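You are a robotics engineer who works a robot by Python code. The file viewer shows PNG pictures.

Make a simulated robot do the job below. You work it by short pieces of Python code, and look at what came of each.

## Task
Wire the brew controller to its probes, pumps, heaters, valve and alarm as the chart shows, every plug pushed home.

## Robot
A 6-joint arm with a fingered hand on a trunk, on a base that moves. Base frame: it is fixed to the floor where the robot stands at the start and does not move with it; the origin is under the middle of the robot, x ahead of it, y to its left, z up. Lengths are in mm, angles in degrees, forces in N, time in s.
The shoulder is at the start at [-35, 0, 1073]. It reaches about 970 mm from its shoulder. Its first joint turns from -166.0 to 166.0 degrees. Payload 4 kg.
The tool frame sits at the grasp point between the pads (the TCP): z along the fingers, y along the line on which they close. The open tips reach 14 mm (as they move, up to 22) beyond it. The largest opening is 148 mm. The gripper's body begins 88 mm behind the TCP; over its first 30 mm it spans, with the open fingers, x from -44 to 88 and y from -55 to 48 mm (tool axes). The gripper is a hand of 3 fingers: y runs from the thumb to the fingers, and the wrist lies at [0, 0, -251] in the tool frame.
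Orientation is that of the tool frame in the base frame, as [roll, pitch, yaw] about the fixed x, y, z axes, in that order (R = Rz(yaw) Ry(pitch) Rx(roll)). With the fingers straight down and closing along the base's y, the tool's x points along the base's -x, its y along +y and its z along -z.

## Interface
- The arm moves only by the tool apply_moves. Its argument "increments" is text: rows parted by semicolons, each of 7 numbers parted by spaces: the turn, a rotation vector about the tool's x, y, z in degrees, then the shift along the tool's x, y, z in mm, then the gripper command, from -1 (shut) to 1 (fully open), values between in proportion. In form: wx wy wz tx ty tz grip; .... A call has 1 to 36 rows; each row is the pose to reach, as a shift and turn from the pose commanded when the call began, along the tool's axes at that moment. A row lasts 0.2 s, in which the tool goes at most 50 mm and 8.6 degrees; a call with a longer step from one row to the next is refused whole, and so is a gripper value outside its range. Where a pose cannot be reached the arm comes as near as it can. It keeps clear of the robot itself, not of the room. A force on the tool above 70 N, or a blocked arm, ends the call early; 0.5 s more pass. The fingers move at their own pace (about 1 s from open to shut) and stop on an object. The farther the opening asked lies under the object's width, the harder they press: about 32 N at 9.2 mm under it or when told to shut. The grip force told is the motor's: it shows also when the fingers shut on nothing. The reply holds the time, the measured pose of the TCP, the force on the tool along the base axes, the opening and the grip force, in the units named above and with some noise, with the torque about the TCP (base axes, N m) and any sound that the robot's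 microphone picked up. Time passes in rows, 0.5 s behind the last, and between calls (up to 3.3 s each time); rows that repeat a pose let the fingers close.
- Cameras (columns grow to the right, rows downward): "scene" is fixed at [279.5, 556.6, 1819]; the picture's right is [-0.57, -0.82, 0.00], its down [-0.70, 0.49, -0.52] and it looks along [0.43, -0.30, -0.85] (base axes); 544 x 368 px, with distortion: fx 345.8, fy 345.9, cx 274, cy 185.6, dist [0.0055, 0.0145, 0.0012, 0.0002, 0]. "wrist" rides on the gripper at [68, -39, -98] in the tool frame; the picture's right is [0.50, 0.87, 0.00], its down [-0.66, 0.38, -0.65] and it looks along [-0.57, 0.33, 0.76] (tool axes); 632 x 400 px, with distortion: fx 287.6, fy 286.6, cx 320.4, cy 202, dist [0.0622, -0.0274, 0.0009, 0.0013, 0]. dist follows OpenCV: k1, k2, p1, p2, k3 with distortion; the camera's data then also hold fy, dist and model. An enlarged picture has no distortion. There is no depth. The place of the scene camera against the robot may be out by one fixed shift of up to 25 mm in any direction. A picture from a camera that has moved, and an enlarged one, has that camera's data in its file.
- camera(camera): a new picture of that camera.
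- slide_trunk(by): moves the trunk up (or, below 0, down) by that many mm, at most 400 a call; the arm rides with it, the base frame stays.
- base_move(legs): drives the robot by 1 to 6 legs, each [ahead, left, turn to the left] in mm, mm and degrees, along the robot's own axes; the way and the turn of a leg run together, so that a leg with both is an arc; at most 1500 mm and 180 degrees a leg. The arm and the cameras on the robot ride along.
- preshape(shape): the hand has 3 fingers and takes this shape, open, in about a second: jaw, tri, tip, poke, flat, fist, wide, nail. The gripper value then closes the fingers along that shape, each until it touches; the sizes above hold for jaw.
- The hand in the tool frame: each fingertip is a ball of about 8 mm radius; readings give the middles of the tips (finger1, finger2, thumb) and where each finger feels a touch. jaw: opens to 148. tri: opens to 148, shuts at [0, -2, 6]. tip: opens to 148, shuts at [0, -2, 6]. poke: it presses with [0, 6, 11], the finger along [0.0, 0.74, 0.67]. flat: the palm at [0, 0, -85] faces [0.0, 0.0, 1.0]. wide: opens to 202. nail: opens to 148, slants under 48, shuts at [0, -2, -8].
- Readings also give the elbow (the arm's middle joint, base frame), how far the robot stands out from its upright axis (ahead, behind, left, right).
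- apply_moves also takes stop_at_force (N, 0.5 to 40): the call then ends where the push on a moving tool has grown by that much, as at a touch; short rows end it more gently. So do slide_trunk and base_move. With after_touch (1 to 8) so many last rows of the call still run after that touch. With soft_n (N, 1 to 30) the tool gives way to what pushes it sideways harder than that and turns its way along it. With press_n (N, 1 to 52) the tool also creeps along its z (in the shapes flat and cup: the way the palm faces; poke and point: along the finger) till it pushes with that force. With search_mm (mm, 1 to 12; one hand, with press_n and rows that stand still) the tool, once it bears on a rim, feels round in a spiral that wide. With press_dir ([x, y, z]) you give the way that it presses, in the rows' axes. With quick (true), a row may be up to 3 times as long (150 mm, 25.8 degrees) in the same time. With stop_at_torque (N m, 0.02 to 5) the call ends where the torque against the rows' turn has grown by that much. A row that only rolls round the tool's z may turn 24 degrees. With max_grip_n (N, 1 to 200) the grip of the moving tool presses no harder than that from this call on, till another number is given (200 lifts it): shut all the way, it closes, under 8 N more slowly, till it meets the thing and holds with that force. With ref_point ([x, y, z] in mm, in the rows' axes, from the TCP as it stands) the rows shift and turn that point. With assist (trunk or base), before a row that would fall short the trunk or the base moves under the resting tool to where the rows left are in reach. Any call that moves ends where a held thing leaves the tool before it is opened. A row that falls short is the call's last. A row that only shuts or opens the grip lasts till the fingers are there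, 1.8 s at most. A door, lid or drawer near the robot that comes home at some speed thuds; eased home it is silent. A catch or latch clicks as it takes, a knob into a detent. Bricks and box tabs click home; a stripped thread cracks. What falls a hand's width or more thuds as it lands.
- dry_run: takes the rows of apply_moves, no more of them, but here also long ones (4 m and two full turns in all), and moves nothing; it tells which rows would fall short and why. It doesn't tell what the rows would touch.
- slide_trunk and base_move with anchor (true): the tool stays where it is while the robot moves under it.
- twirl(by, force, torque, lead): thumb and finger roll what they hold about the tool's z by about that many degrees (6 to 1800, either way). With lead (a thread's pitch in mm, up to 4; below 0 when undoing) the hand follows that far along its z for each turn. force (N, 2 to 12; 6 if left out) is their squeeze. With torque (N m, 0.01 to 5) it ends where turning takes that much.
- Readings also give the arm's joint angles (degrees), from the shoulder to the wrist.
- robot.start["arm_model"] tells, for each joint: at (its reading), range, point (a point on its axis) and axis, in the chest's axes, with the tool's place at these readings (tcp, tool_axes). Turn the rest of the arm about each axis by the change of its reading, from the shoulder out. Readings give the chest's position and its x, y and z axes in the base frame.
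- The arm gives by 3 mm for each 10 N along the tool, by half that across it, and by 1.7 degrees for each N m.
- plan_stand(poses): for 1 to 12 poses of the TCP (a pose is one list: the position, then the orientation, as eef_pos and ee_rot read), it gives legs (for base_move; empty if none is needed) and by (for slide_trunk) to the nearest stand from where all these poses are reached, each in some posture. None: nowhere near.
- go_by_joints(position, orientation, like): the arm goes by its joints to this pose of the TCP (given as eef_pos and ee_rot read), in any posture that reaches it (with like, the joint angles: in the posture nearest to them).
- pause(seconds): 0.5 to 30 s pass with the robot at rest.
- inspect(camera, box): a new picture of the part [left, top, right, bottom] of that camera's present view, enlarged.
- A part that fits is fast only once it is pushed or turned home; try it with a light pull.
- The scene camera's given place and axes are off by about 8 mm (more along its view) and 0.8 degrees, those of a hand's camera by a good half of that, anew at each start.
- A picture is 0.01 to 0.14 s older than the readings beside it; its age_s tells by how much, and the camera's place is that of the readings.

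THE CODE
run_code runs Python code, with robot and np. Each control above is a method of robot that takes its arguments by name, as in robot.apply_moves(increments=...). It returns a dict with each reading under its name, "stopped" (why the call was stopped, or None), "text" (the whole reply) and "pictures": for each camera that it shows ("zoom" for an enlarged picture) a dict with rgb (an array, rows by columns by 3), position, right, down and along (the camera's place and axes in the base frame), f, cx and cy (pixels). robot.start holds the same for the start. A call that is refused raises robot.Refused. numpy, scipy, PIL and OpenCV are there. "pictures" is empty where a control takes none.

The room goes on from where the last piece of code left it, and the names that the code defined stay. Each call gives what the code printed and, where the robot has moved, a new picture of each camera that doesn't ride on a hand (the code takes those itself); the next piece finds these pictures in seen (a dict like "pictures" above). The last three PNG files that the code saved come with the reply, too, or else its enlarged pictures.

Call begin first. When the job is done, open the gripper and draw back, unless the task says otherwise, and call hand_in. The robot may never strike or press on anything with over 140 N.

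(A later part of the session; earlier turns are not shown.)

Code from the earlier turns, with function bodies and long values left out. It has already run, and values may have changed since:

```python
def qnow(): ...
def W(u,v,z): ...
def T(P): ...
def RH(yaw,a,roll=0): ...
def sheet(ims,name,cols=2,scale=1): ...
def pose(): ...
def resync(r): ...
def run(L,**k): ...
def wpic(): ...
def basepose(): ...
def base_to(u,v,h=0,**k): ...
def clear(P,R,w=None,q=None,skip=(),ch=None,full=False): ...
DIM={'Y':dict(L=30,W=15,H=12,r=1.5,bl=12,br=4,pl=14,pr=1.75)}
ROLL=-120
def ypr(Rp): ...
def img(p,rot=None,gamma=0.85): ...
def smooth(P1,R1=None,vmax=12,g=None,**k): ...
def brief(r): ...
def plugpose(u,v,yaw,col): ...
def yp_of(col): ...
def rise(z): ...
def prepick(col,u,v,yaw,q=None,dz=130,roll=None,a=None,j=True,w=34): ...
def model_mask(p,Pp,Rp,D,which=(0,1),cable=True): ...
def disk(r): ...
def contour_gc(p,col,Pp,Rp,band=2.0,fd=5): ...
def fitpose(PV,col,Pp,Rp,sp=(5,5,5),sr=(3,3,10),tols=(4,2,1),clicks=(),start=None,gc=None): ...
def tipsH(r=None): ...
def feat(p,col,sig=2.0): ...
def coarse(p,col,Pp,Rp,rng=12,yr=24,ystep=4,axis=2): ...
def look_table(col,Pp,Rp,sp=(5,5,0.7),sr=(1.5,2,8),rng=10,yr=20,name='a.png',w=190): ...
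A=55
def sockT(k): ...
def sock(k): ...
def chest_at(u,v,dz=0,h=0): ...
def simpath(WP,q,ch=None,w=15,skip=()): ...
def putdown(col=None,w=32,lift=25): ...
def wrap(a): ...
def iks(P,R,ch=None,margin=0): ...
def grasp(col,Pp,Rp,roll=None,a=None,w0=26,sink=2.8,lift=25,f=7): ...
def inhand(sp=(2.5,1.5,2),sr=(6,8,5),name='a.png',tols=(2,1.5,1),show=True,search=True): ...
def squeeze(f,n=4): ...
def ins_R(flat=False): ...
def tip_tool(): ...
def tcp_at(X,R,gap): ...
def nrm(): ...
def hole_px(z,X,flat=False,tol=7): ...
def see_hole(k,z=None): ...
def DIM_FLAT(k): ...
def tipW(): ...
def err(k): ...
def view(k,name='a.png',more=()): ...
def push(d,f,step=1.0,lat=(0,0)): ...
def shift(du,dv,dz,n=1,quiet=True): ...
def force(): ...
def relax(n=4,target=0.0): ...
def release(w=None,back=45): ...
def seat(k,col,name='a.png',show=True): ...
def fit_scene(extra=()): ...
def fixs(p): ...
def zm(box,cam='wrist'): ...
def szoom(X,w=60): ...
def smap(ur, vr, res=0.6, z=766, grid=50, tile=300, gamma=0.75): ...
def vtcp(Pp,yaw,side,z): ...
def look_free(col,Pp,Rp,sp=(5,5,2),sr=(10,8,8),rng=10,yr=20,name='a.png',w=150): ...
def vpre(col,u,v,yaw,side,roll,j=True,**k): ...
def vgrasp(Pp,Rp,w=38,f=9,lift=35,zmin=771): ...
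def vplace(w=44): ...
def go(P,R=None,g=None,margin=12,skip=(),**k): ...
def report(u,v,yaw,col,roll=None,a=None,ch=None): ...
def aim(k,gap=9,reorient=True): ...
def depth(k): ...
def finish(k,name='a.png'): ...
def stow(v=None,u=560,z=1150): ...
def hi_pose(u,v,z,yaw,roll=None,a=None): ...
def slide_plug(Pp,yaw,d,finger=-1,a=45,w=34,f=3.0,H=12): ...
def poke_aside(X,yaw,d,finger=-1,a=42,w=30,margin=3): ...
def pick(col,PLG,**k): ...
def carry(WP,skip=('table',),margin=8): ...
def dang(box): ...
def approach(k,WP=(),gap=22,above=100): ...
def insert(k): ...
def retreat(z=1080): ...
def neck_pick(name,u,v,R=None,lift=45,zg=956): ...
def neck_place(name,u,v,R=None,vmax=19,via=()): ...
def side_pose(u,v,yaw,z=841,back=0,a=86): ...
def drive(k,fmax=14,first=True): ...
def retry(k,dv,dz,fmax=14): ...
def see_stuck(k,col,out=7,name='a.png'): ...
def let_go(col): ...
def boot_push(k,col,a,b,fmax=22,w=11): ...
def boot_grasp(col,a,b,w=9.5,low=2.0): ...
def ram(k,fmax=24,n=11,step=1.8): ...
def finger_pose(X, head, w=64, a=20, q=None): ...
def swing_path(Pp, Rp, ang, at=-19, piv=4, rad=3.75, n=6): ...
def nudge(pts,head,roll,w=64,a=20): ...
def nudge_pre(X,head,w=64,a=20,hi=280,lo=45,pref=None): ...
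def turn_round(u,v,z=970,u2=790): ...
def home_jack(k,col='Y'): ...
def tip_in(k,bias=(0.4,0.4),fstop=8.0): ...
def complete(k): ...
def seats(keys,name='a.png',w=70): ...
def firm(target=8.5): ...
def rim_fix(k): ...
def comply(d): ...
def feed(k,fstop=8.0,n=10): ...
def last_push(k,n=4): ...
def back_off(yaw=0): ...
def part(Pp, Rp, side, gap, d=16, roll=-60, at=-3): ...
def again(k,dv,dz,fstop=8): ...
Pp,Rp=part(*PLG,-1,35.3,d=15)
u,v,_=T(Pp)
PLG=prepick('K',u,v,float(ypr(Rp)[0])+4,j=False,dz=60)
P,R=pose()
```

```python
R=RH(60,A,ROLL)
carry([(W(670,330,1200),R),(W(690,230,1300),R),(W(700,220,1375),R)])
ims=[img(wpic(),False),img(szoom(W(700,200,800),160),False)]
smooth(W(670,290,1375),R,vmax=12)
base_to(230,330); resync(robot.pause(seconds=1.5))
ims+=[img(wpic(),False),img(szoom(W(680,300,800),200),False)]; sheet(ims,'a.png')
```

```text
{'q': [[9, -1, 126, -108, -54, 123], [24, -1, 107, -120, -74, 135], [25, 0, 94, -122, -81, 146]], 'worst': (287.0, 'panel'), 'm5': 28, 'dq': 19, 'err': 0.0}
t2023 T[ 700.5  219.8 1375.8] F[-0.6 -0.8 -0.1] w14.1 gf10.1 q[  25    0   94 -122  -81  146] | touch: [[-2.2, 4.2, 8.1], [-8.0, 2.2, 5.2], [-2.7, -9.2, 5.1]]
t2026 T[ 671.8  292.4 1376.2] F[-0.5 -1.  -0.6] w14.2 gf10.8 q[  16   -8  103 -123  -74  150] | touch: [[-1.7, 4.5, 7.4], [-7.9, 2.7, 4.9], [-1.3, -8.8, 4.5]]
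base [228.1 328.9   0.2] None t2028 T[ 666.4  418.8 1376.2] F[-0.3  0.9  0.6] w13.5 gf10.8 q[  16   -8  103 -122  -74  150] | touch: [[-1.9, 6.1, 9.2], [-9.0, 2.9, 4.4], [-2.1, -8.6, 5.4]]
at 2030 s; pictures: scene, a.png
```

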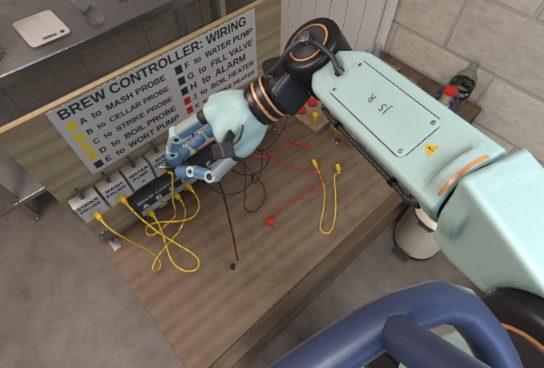

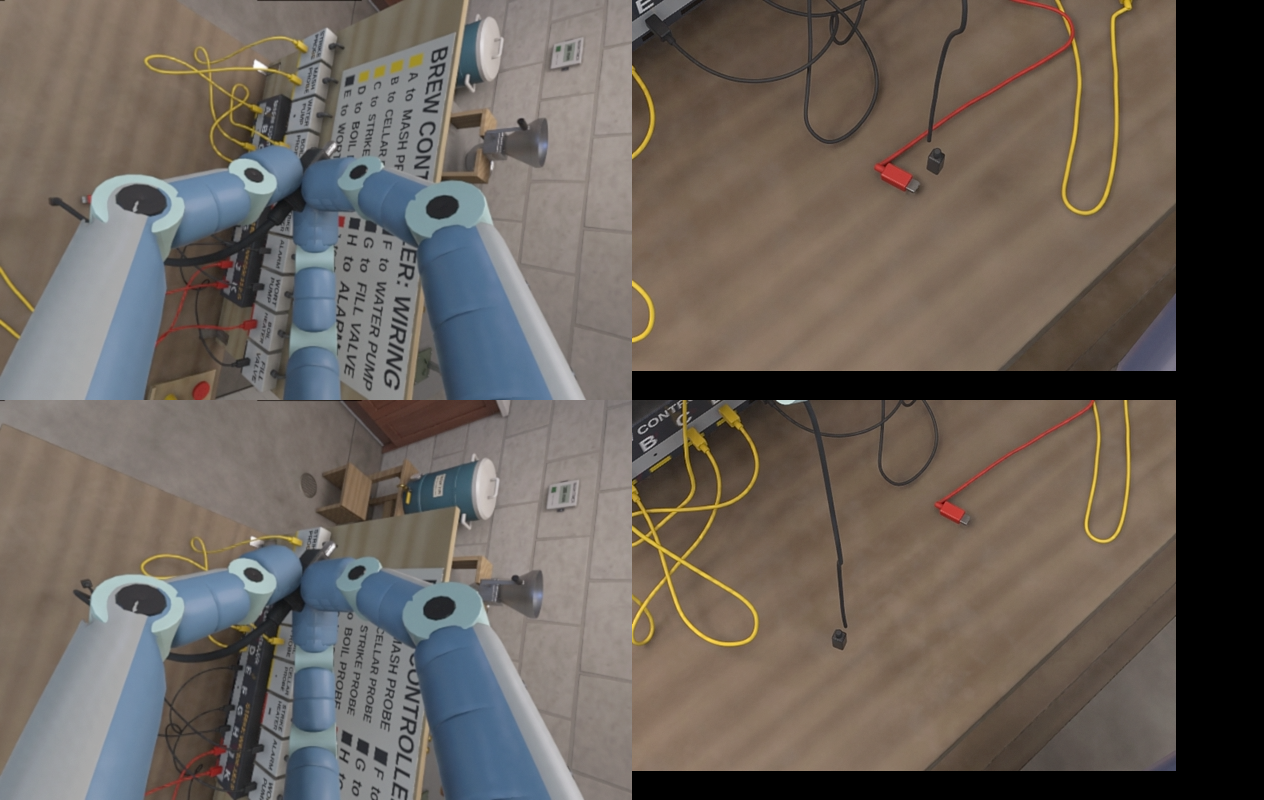

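```python
R=RH(55,A,ROLL)
print(simpath([(W(665,540,1375),R),(W(670,530,1335),R),(W(710,380,1250),R),(W(770,290,1110),RH(30,A,ROLL))],qnow()))
smooth(W(665,540,1375),R,vmax=12); resync(robot.pause(seconds=1.5)); smooth(W(670,530,1335),R,vmax=10)
go(W(710,380,1250),R,step=14)
carry([(W(770,290,1110),RH(30,A,ROLL))])
base_to(230,260,anchor=True)
carry([(W(840,235,1000),RH(3,A,ROLL))])
im=inhand(show=False); Ri=ins_R(False); print(iks(tcp_at(sock('F'),Ri,-10),Ri))
sheet([im,img(wpic(),False)],'b.png'); smap((500,1000),(-100,640),0.8).save('a.png')
```

```text
{'q': [[-8, -13, 107, -129, -50, 169], [-6, -12, 113, -124, -48, 160], [19, 1, 114, -115, -62, 132], [21, 15, 123, -85, -41, 109]], 'worst': (218.1, 'panel'), 'm5': 41, 'dq': 7, 'err': 0.0}
t2038 T[ 667.8  539.4 1375.1] F[-0.5 -0.4 -0.3] w13.5 gf10.4 q[  -7  -12  107 -129  -50  169] | touch: [[-2.0, 6.2, 8.6], [-7.6, 2.7, 4.3], [-2.9, -9.5, 5.0]]
t2042 T[ 670.2  529.7 1334.9] F[-0.3 -0.4  0.5] w13.5 gf10.4 q[  -6  -12  113 -124  -48  161] | touch: [[-2.2, 5.6, 9.1], [-8.0, 3.4, 4.9], [-3.4, -8.9, 5.3]]
t2045 T[ 711.2  381.7 1251.4] F[0.7 0.3 0.5] w14.5 gf6.7 q[  19    1  113 -115  -62  132] | touch: [-, [-8.1, 2.1, 4.4], [-2.2, -8.8, 4.2]]
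{'q': [[21, 15, 123, -85, -41, 109]], 'worst': (218.1, 'panel'), 'm5': 41, 'dq': 7, 'err': 0.0}
t2047 T[ 769.7  289.7 1108.7] F[-0.4  0.  -0.8] w12.6 gf7.2 q[ 22  15 123 -84 -42 108] | touch: [-, [-7.3, 3.1, 4.8], [-1.9, -9.4, 5.8]]
base [227.5 258.5  -0.1] None t2050 T[ 769.2  290.3 1109.8] F[-0.7 -0.1 -0.7] w12.6 gf6.8 q[ 12  12 127 -74 -35 104] | touch: [-, [-8.2, 2.4, 4.4], [-2.7, -8.4, 6.3]]
{'q': [[5, 30, 122, -13, -32, 67]], 'worst': (132.0, 'panel'), 'm5': 31, 'dq': 13, 'err': 0.0}
t2052 T[ 839.8  236.  1000.7] F[ 0.3 -1.1  0.3] w13.1 gf10.3 q[  5  30 122 -12 -32  66] | touch: [[-3.1, 2.0, 7.2], [-7.9, 1.3, 4.5], [-1.6, -9.0, 4.3]]
in hand: centre [ 7.75  1.01 -9.02] ypr [-0.  -4.4  0.4] {'n': 85, 'med': 0.06, 'dx': array([ 1. ,  0.2,  0.7,  3.4, -3.9, -0.3]), 'sd': array([0.6, 0.5, 1. , 3.2, 2.4, 1.5])}
[array([  3.73,  61.33,  83.93,  -9.73, -20.88,  66.66])]
at 2052 s; pictures: scene, b.png, a.png
```

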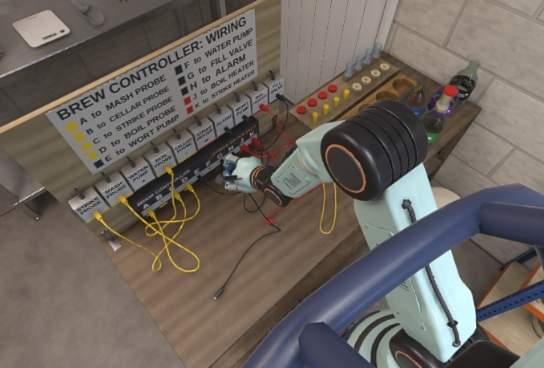

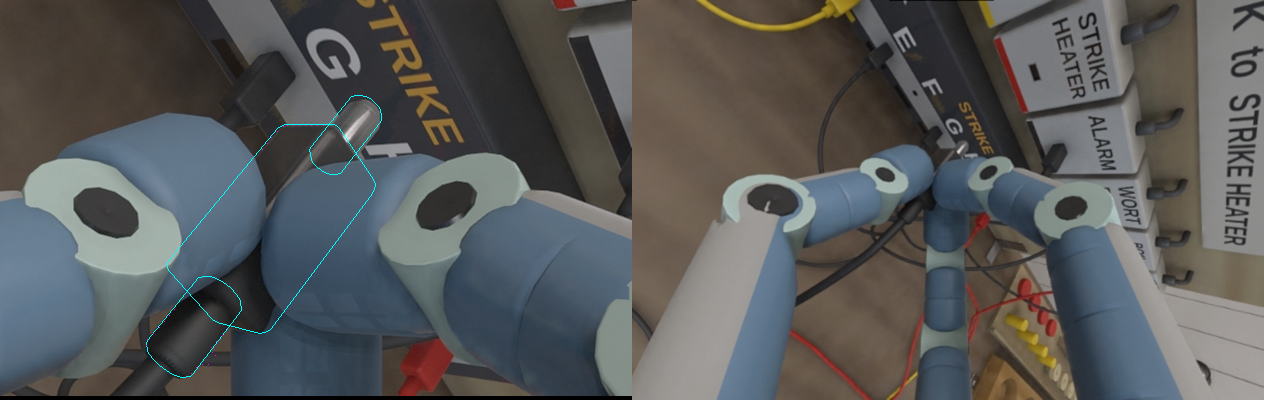

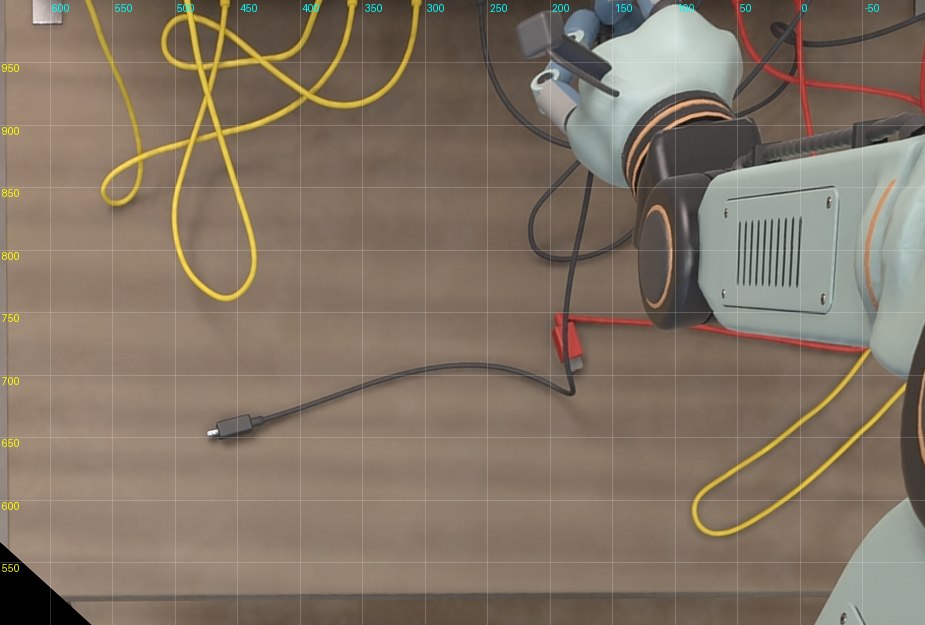

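```python
approach('F',[(W(905,240,960),RH(0,A,ROLL))],above=70)
```

```text
{'q': [[2, 41, 108, -5, -29, 63], [4, 49, 99, -10, -23, 66], [4, 59, 92, -8, -26, 65]], 'worst': (29.3, 'panel'), 'm5': 23, 'dq': 5, 'err': 0.0}
t2056 T[943.3 222.4 839.1] F[ 1.   0.7 -1.1] w15.3 gf6.6 q[  4  58  92  -9 -26  66] | touch: [-, [-8.4, 3.1, 4.0], [-1.5, -9.1, 5.4]]
in hand: centre [ 7.72  0.94 -8.94] ypr [ 0.8 -3.2 -0.5] {'n': 88, 'med': 0.03, 'dx': array([-0. , -0.1,  0.1, -0.8,  1.3,  0.8]), 'sd': array([0.5, 0.5, 0.9, 3. , 2.2, 1.5])}
hole F [ 0.01 -1.17 -0.88] area 21.0
at 2056 s; pictures: scene, b.png
```

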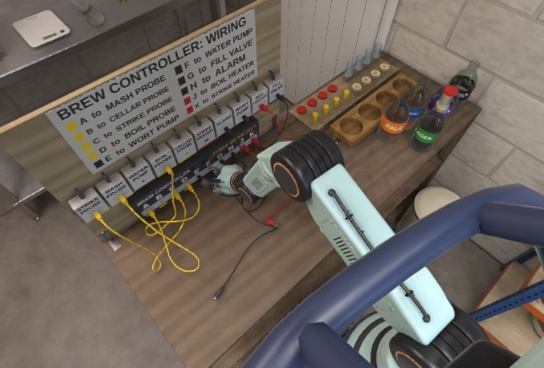

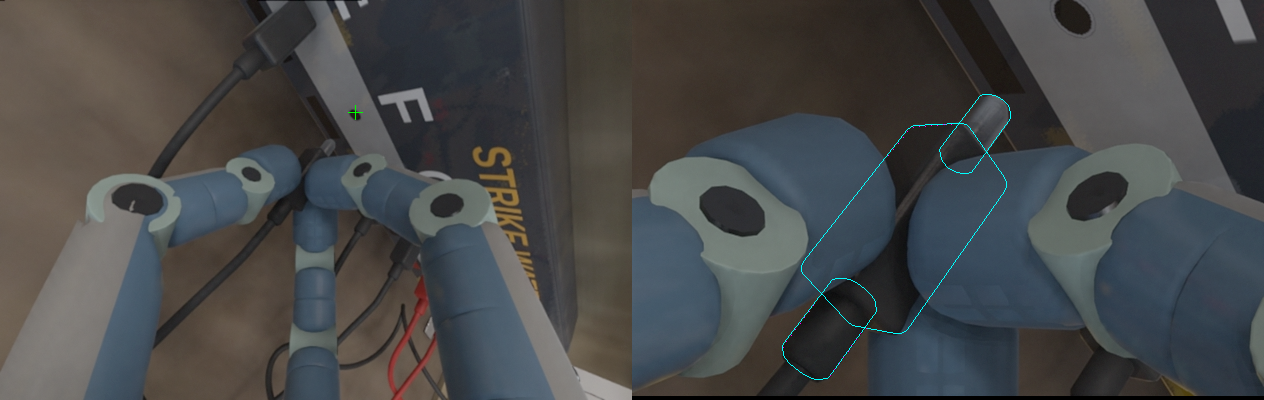

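```python
P,R=pose(); r=run([(P,R,-1)]*3,max_grip_n=16.5); print(brief(r))
ok=tip_in('F',bias=(0.3,0.8))
if ok: print(complete('F'))
```

```text
t2057 T[943.2 222.3 839.1] F[-0.1 -0.2  0. ] w14.5 gf7.1 q[  4  58  92  -9 -26  66] | touch: [-, [-8.2, 3.1, 5.4], [-2.2, -8.6, 5.7]]
in hand: centre [ 7.91  1.   -9.04] ypr [ 1.1 -3.  -2. ] {'n': 90, 'med': 0.06, 'dx': array([ 0.2,  0.1, -0.1, -1.5,  0.1,  0.3]), 'sd': array([0.3, 0.3, 0.5, 2.2, 1.3, 0.8])}
hole F [ 0.   -0.87 -0.38] area 18.9
aim err [8.59 0.09 0.59]
t2062 T[964.6 223.  838.5] F[-1.5 -0.3 -0.2] w14.2 gf8.8 q[  4  60  87  -6 -24  64] | touch: [-, [-7.7, 1.8, 4.5], [-2.1, -8.7, 6.1]] | stopped in row 11: force
touch d0.9
['d1.6 F2.5/0.2/0.2', 'd1.7 F3.3/1.0/1.4', 'd3.4 F5.2/0.2/1.0', 'd6.2 F6.7/-0.1/1.8', 'd4.9 F9.5/-0.0/2.7']
['d6.1 F9.2/0.9/2.0', 'd7.8 F8.2/0.1/2.2 SNAP', 'd10.6 F7.8/0.3/1.2', 'd10.5 F10.7/0.8/1.5']
pull [ 1.8  0.1 -0.3] depth 7.6
t2079 T[938.7 225.2 870.3] F[-0.7  1.   0.6] w29.9 gf0.0 q[  4  54  95  -6 -26  63]
seat gap 1.1 [1.8 0.1 0.4] {'n': 283, 'med': 0.1, 'dx': array([-1.1,  1.8, -0.5,  0.4,  0.1,  1.5]), 'sd': array([0.3, 0.2, 0.5, 1.1, 1. , 0.5])}
True
at 2079 s; pictures: scene, a.png, c.png
```

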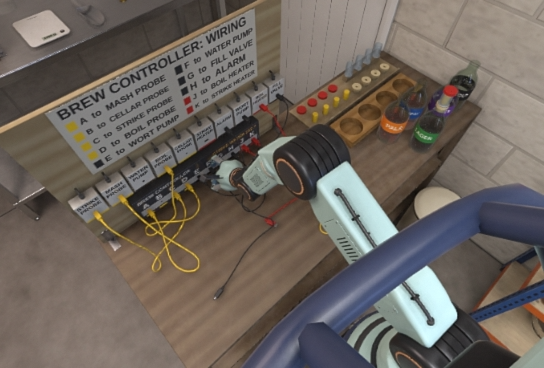

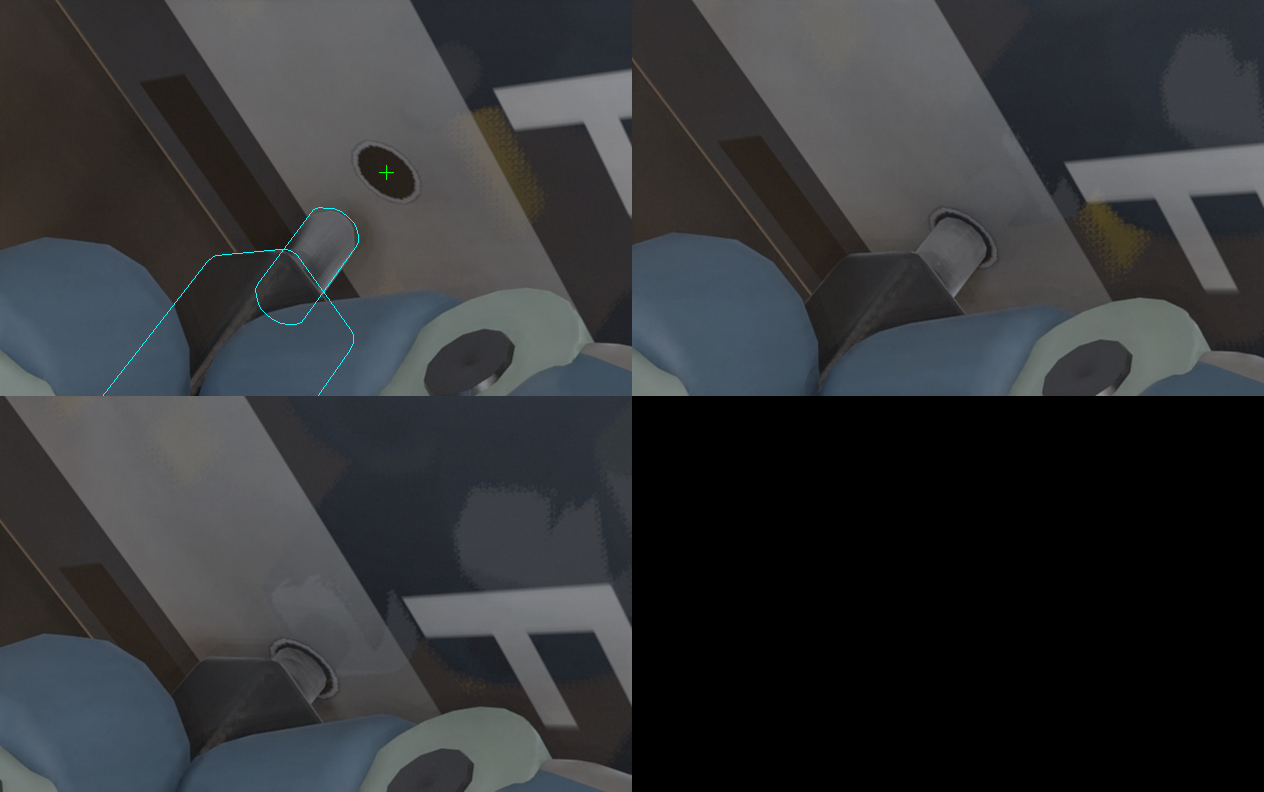

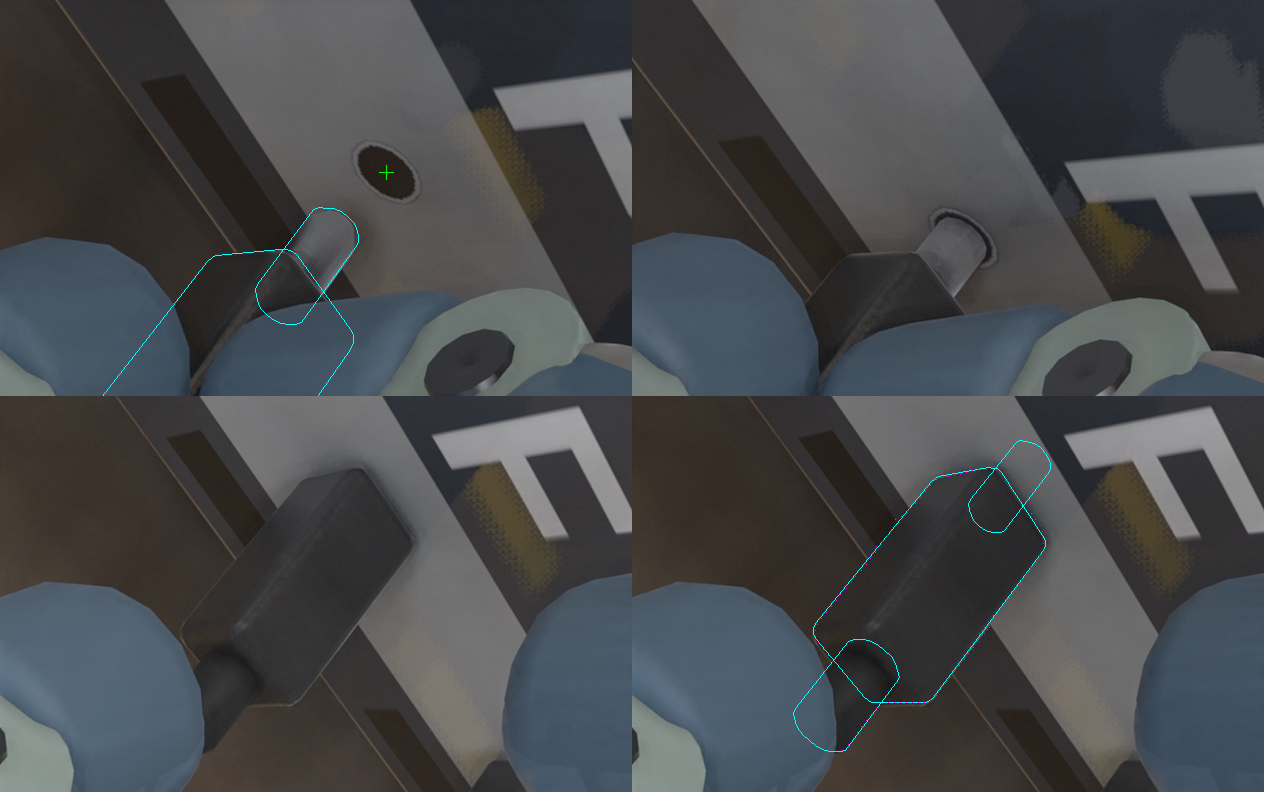

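```python
back_off(); stow(); smap((520,1010),(-280,660),0.62).save('a.png')
import inspect as _i
```

```text
goj [50. 19. 90.  4. 68.  8.] (193.3, 'panel') t2085 T[ 560.  -122.8 1150. ] F[ 0.4 -0.1  1. ] w29.9 gf0.1 q[50 19 89  4 68  8]
at 2085 s; pictures: scene, a.png
```

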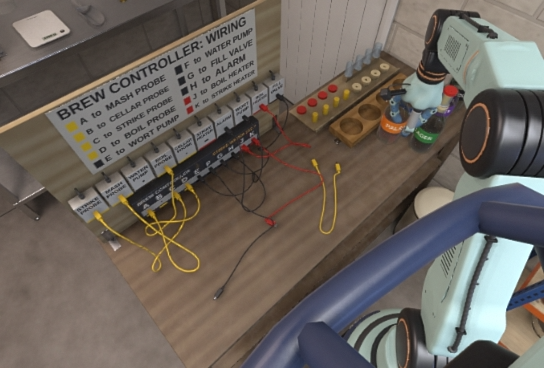

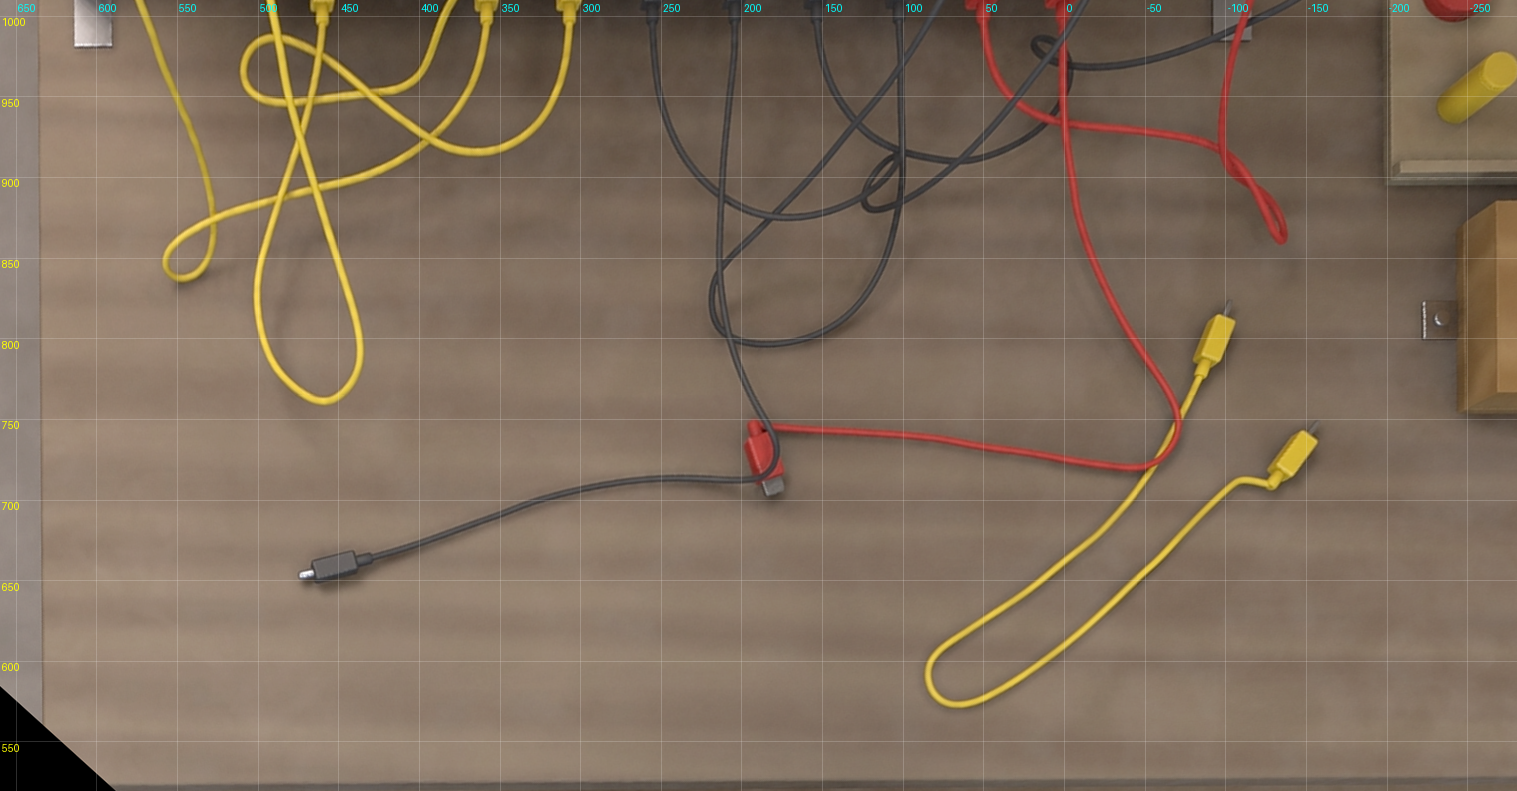

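```python
print(basepose()); report(657,455,103,'K'); print(); report(728,187,-165,'R')
```

```text
(np.float64(227.50799243689582), np.float64(258.5404289029733), -0.10000000000000053)
150 [  3.  45. 105.  61.  65. -94.] {}
150 [   3.   45.  105. -119.  -65.   86.] {}
0 [   1.   66.   96.   67.   60. -104.] {}
0 [   1.   66.   96. -113.  -60.   76.] {}
at 2085 s; pictures: none, as the robot has not moved
```

```python
hi_pose(665,400,1000,100)
PLG=prepick('K',657,455,103,j=False,dz=90)
```

```text
goj [   7.   36.  108. -123.  -69.   92.] (89.2, 'panel') t2088 T[664.7 399.8 997.6] F[ 0.5  0.6 -0.7] w29.7 gf0.2 q[   7   36  108 -123  -69   92]
t2091 T[660.2 439.1 797.9] F[ 0.7 -1.   0. ] w33.7 gf0.1 q[   2   63   97 -114  -60   77]
plug [656.89 452.57 766.64] [103.9  -0.    0.3] {'n': 170, 'med': 0.08, 'dx': array([-0.9,  1. ,  0.9,  0.3, -0. ,  0.9]), 'sd': array([0.3, 0.3, 0.5, 1.2, 1.2, 0.6])} 0.43
at 2092 s; pictures: scene, a.png
```

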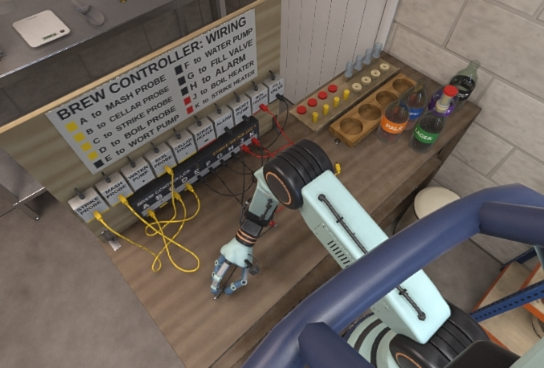

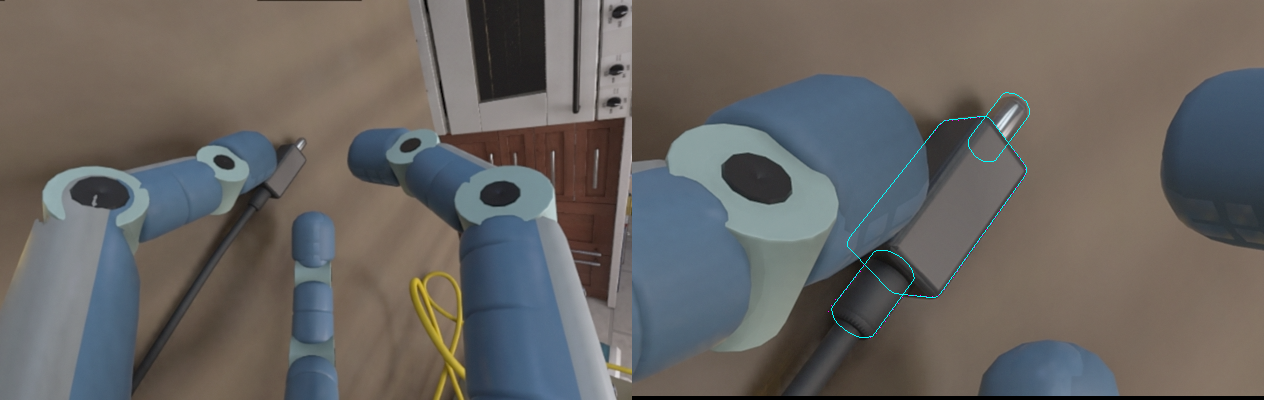

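```python
pick('K',PLG)
carry([(W(655,440,900),RH(100,A,ROLL)),(W(650,430,1050),RH(80,A,ROLL)),(W(650,420,1120),RH(70,A,ROLL))])
```

```text
t2095 T[657.6 446.5 780.4] F[0.5 0.3 1.2] w24.5 gf0.1 q[   1   66   95 -114  -60   76] | touch: [-, -, [-5.2, -21.0, 14.9]] | stopped in row 8: force
touch 1.3 above expected
t2096 T[657.9 447.1 777.8] F[-0.3 -0.8  1. ] w17.6 gf6.1 q[   1   66   95 -114  -60   76] | touch: [-, [-8.2, 2.5, 3.7], [-2.8, -8.4, 4.7]]
t2098 T[659.9 446.1 802.4] F[0.  0.4 0. ] w14.9 gf6.6 q[   2   62   97 -115  -60   77] | touch: [-, [-7.5, 1.4, 4.0], [-3.0, -9.4, 5.3]]
[[  3.17   0.21   3.83]
 [  1.28 -12.3   -6.89]
 [ -0.53  12.99  -8.78]]
in hand: centre [  6.15   0.9  -10.42] ypr [ 0.9  0.8 -3.8] {'n': 93, 'med': 0.04, 'dx': array([ 0.4,  1. , -0.9, -4.1,  0.9,  0.9]), 'sd': array([0.5, 0.5, 0.9, 2.6, 2.4, 1.4])}
10 9.9 | t2099 T[659.8 446.4 802.5] F[ 0.1 -0.1 -0.3] w15.2 gf9.9 q[   2   62   97 -115  -60   77] | touch: [[-2.8, 2.9, 5.7], [-7.9, 3.6, 3.6], [-2.2, -9.7, 4.4]]
in hand: centre [  6.     1.01 -10.39] ypr [ 1.7  1.7 -4.3] {'n': 95, 'med': 0.04, 'dx': array([-0.1,  0.1,  0. , -0.5,  0.8,  0.8]), 'sd': array([0.5, 0.5, 1. , 2.8, 2.3, 1.3])}
{'q': [[3, 48, 108, -114, -61, 82], [5, 21, 126, -104, -58, 94], [5, 9, 130, -103, -55, 106]], 'worst': (217.9, 'panel'), 'm5': 55, 'dq': 5, 'err': 0.0}
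t2104 T[ 649.4  419.9 1117.9] F[1.1 0.5 0. ] w14.1 gf9.8 q[   5    9  130 -102  -55  105] | touch: [[-4.9, 3.1, 4.9], [-8.4, 1.9, 4.6], [-2.5, -8.4, 5.7]]
at 2104 s; pictures: scene, a.png
```

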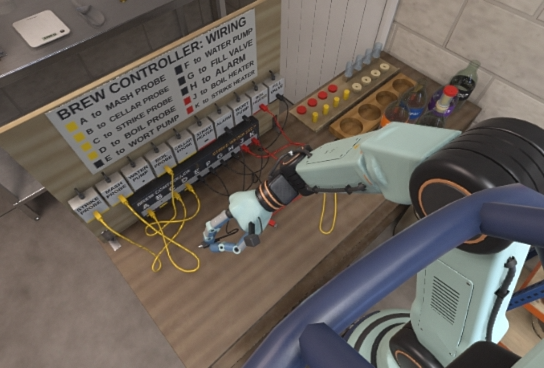

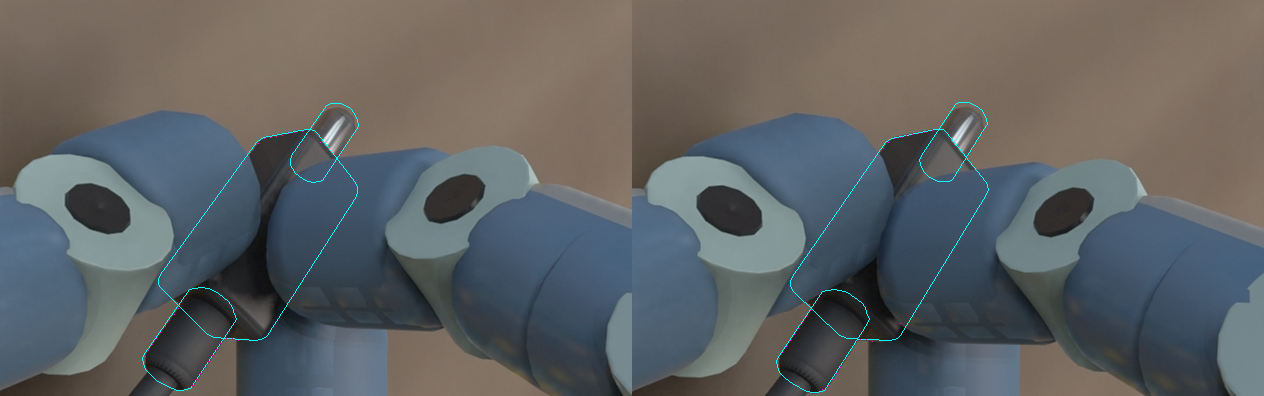

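```python
carry([(W(635,490,1050),RH(90,A,ROLL)),(W(620,520,900),RH(105,A,ROLL)),(W(615,520,805),RH(108,A,ROLL))])
smap((520,1010),(-280,660),0.62).save('a.png')
```

```text
{'q': [[-3, 23, 122, -107, -58, 96], [-8, 47, 111, -109, -58, 80], [-8, 61, 103, -108, -57, 74]], 'worst': (243.5, 'panel'), 'm5': 56, 'dq': 4, 'err': 0.0}
t2111 T[614.  520.9 804.9] F[ 0.2 -0.1  0.2] w14.3 gf10.6 q[  -8   61  102 -108  -57   74] | touch: [-, [-8.8, 1.7, 5.2], [-3.0, -9.3, 4.9]]
at 2111 s; pictures: scene, a.png
```

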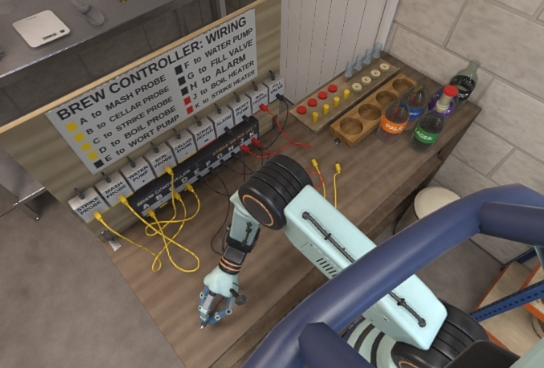

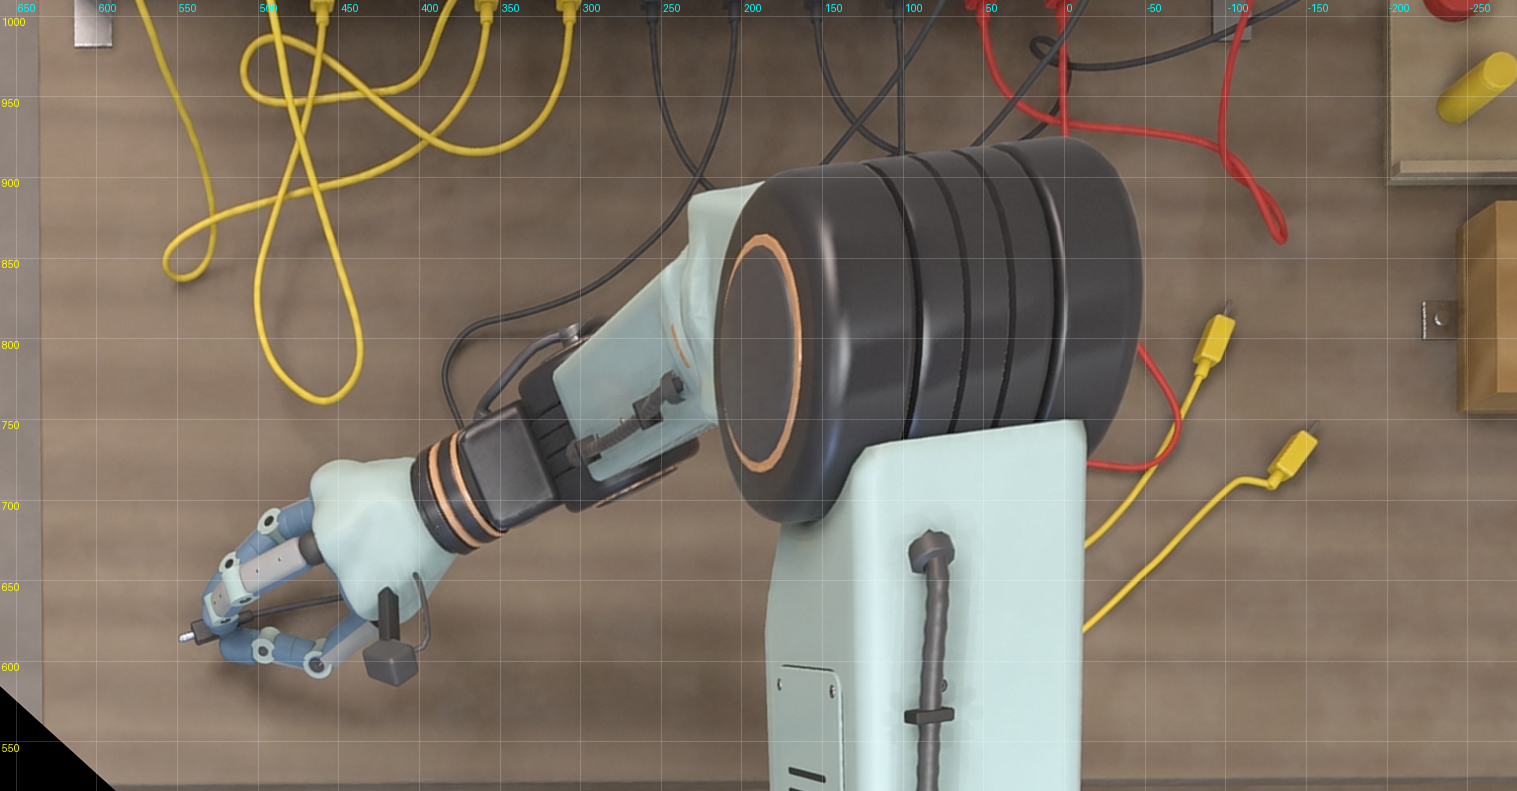

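```python
K2=putdown(); print(T(K2[0]),ypr(K2[1])); rise(950); stow(); smap((520,1010),(-280,660),0.62).save('a.png')
for bv in (100,200,300):
    pass
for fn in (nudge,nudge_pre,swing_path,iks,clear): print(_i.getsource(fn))
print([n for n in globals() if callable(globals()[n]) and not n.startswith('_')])
```

```text
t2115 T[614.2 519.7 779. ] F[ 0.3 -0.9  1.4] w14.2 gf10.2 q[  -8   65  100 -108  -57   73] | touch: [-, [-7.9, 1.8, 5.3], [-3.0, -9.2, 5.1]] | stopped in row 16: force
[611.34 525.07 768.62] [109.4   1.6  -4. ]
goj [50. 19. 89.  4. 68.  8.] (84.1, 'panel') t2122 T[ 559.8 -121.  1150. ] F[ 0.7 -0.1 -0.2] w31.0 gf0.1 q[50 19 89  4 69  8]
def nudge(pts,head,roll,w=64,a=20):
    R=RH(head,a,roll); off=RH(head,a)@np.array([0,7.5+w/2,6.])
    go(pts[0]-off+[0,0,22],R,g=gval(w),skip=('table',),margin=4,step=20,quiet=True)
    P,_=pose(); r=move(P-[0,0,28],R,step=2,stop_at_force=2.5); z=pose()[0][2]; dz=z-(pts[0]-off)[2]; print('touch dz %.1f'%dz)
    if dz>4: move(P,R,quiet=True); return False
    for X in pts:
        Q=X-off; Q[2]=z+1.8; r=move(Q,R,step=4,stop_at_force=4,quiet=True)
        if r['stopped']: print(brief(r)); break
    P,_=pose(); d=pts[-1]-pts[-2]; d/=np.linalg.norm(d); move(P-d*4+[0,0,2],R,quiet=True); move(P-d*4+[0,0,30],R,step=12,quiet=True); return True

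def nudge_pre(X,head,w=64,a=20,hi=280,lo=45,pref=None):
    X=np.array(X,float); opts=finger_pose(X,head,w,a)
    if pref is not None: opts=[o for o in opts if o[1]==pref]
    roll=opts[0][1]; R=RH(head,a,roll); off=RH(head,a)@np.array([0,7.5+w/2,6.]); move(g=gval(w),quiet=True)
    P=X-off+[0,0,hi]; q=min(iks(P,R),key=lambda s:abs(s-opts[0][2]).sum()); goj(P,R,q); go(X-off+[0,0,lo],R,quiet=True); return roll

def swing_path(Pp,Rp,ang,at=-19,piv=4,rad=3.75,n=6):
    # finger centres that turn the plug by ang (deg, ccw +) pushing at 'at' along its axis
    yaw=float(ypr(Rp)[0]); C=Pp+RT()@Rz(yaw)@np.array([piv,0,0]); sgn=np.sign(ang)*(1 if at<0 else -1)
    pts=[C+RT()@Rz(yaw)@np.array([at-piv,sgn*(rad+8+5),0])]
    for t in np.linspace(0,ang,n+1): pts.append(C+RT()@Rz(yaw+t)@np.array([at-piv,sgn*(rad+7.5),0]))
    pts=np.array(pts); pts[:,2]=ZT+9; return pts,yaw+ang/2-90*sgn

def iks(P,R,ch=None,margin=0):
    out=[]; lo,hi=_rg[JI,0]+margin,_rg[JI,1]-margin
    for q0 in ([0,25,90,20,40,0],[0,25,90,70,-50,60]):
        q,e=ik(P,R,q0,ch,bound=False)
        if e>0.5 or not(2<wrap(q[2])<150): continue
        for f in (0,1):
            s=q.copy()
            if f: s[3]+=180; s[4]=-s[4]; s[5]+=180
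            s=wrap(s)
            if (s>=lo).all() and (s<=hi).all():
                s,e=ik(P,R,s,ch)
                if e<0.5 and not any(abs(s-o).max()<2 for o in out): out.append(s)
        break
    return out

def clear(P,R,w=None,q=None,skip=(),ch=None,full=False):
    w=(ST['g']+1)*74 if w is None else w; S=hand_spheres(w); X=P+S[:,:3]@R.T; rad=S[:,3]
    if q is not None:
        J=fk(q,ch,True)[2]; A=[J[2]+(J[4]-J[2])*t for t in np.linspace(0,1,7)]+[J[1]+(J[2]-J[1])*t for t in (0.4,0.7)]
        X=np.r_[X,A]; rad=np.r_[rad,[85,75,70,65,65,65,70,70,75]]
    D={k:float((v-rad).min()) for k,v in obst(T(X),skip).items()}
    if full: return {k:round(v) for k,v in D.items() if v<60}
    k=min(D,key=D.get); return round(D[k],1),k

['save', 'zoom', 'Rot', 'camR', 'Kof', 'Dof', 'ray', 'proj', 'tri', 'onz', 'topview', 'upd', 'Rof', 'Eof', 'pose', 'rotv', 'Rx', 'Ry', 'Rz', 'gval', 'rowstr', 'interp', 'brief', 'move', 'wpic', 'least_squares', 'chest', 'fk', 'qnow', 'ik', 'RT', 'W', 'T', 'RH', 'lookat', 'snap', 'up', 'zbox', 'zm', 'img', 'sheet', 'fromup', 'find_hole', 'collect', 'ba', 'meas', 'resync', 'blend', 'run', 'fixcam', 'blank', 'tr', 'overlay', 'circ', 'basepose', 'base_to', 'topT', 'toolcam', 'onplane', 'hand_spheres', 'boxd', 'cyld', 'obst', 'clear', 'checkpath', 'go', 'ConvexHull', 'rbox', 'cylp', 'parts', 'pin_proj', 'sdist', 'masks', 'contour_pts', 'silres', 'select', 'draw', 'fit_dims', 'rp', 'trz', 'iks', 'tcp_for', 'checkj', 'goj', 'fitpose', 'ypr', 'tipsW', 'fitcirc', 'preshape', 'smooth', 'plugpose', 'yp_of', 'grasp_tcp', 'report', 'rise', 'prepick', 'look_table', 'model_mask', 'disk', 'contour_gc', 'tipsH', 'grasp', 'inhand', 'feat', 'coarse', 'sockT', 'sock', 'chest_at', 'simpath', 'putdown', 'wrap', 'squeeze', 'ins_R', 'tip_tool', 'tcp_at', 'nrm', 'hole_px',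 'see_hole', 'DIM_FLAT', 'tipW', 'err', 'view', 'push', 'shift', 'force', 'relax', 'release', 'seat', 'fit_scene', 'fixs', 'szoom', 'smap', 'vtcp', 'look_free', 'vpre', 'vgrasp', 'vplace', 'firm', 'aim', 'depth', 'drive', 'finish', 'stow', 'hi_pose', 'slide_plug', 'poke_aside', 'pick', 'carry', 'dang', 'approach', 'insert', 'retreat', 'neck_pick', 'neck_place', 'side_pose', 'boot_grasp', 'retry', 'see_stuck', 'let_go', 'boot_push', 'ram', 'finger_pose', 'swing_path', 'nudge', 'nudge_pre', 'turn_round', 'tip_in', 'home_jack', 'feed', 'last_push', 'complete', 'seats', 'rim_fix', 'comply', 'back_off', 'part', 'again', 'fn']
at 2122 s; pictures: scene, a.png
```

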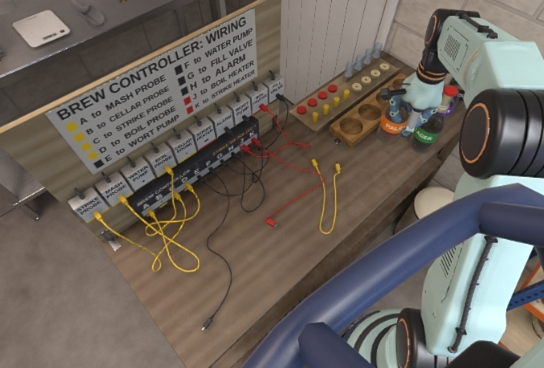

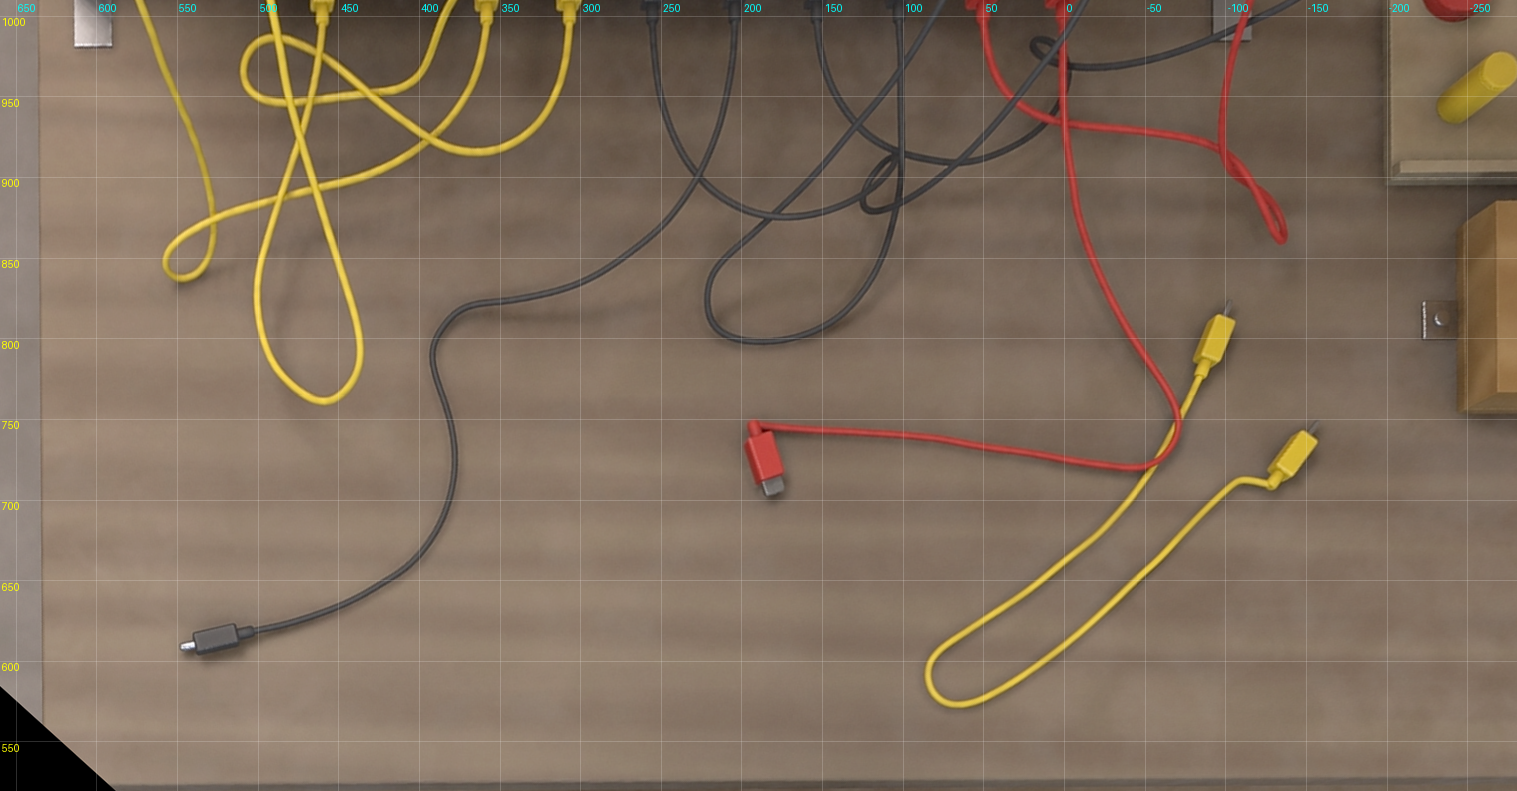

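```python
print(DIM)
Pp,Rp=plugpose(728,187,195,'R')
for side in (1,-1):
  for roll in (-120,0,120):
    print(side,roll,[[q.round().astype(int).tolist() for q in iks(vtcp(Pp,y,side,771),RH(y+90*side,0,roll))] for y in (195,130,70)])
```

```text
{'Y': {'L': 27.4, 'W': 12.7, 'H': 12.2, 'r': 1.5, 'bl': 9.7, 'br': 3.75, 'pl': 13.8, 'pr': 1.7}, 'K': {'L': 27.2, 'W': 12.2, 'H': 12.0, 'r': 1.5, 'bl': 10, 'br': 3.5, 'pl': 9.5, 'pr': 2.7}, 'R': {'L': 27.5, 'W': 16.0, 'H': 11.7, 'r': 1.5, 'bl': 9.8, 'br': 3.75, 'pl': 9.6, 'pw': 11.6, 'ph': 4.4}}
1 -120 [[[8, 54, 98, 2, 24, 126]], [[8, 54, 97, 2, 24, -169]], [[8, 54, 96, 2, 24, -110]]]
1 0 [[[8, 54, 98, 2, 24, -114]], [[8, 54, 97, 2, 24, -49]], [[8, 54, 96, 2, 24, 10]]]
1 120 [[[8, 54, 98, 2, 24, 6]], [[8, 54, 97, 2, 24, 71]], [[8, 54, 96, 2, 24, 130]]]
-1 -120 [[[8, 54, 97, 2, 24, -55]], [[8, 54, 98, 2, 23, 10]], [[8, 54, 98, 2, 23, 70]]]
-1 0 [[[8, 54, 97, 2, 24, 65]], [[8, 54, 98, 2, 23, 130]], [[8, 54, 98, 2, 23, -170]]]
-1 120 [[], [[8, 54, 98, 2, 23, -110]], [[8, 54, 98, 2, 23, -50]]]
at 2122 s; pictures: none, as the robot has not moved
```

```python
PLG=vpre('R',728,187,195,1,0)
```

```text
goj [   8.   38.  102.    1.   35. -114.] (125.5, 'table') t2126 T[727.1 191.5 900. ] F[0.7 0.2 0.5] w48.0 gf0.1 q[   8   38  102    1   35 -114]
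t2127 T[724.4 192.  812.4] F[-0.1 -0.6 -0.2] w48.3 gf0.0 q[   8   48  100    1   27 -114]
plug [727.16 188.38 760.86] [-166.2   20.     7.8] {'n': 319, 'med': 0.15, 'dx': array([-2.7, -0.9, -4.7,  8.2, 19.8, -4.5]), 'sd': array([0.4, 0.2, 0.8, 1.8, 1.8, 0.5])} 0.64
at 2127 s; pictures: scene, a.png
```

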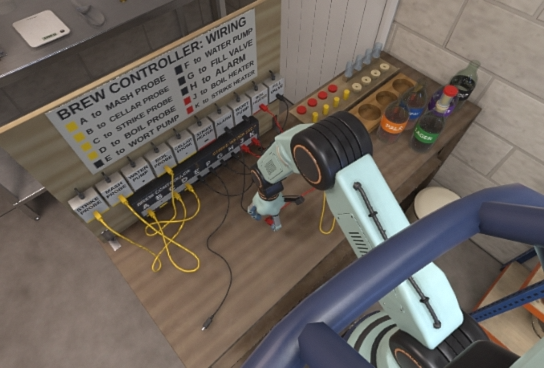

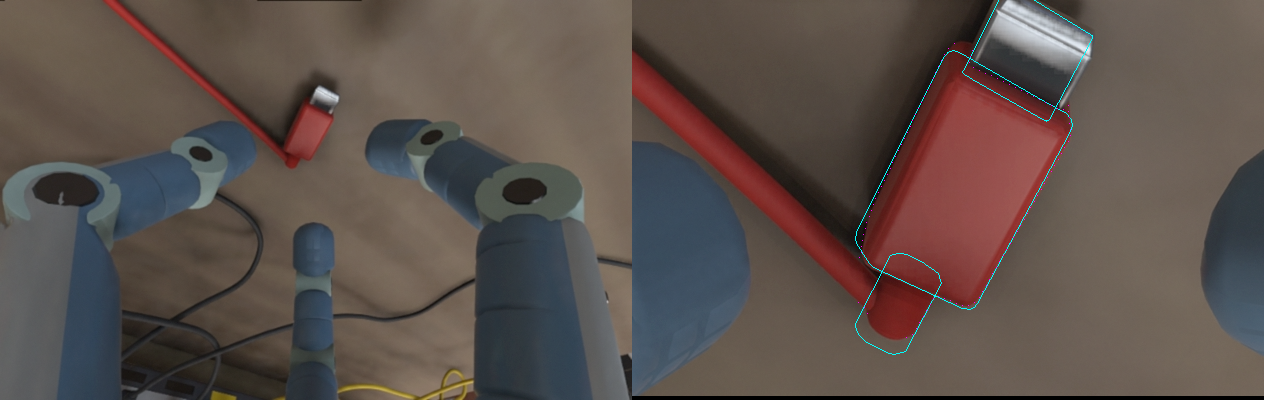

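```python
PLG=look_table('R',*plugpose(728,187,195,'R'),w=150)
```

```text
plug [726.53 187.4  765.07] [-161.8   -3.5    1.4] {'n': 311, 'med': 0.09, 'dx': array([-1.8, -0.1, -0.5,  1.4, -3.5,  1.2]), 'sd': array([0.2, 0.1, 0.5, 0.8, 1.5, 0.4])} 0.64
at 2128 s; pictures: scene, a.png
```

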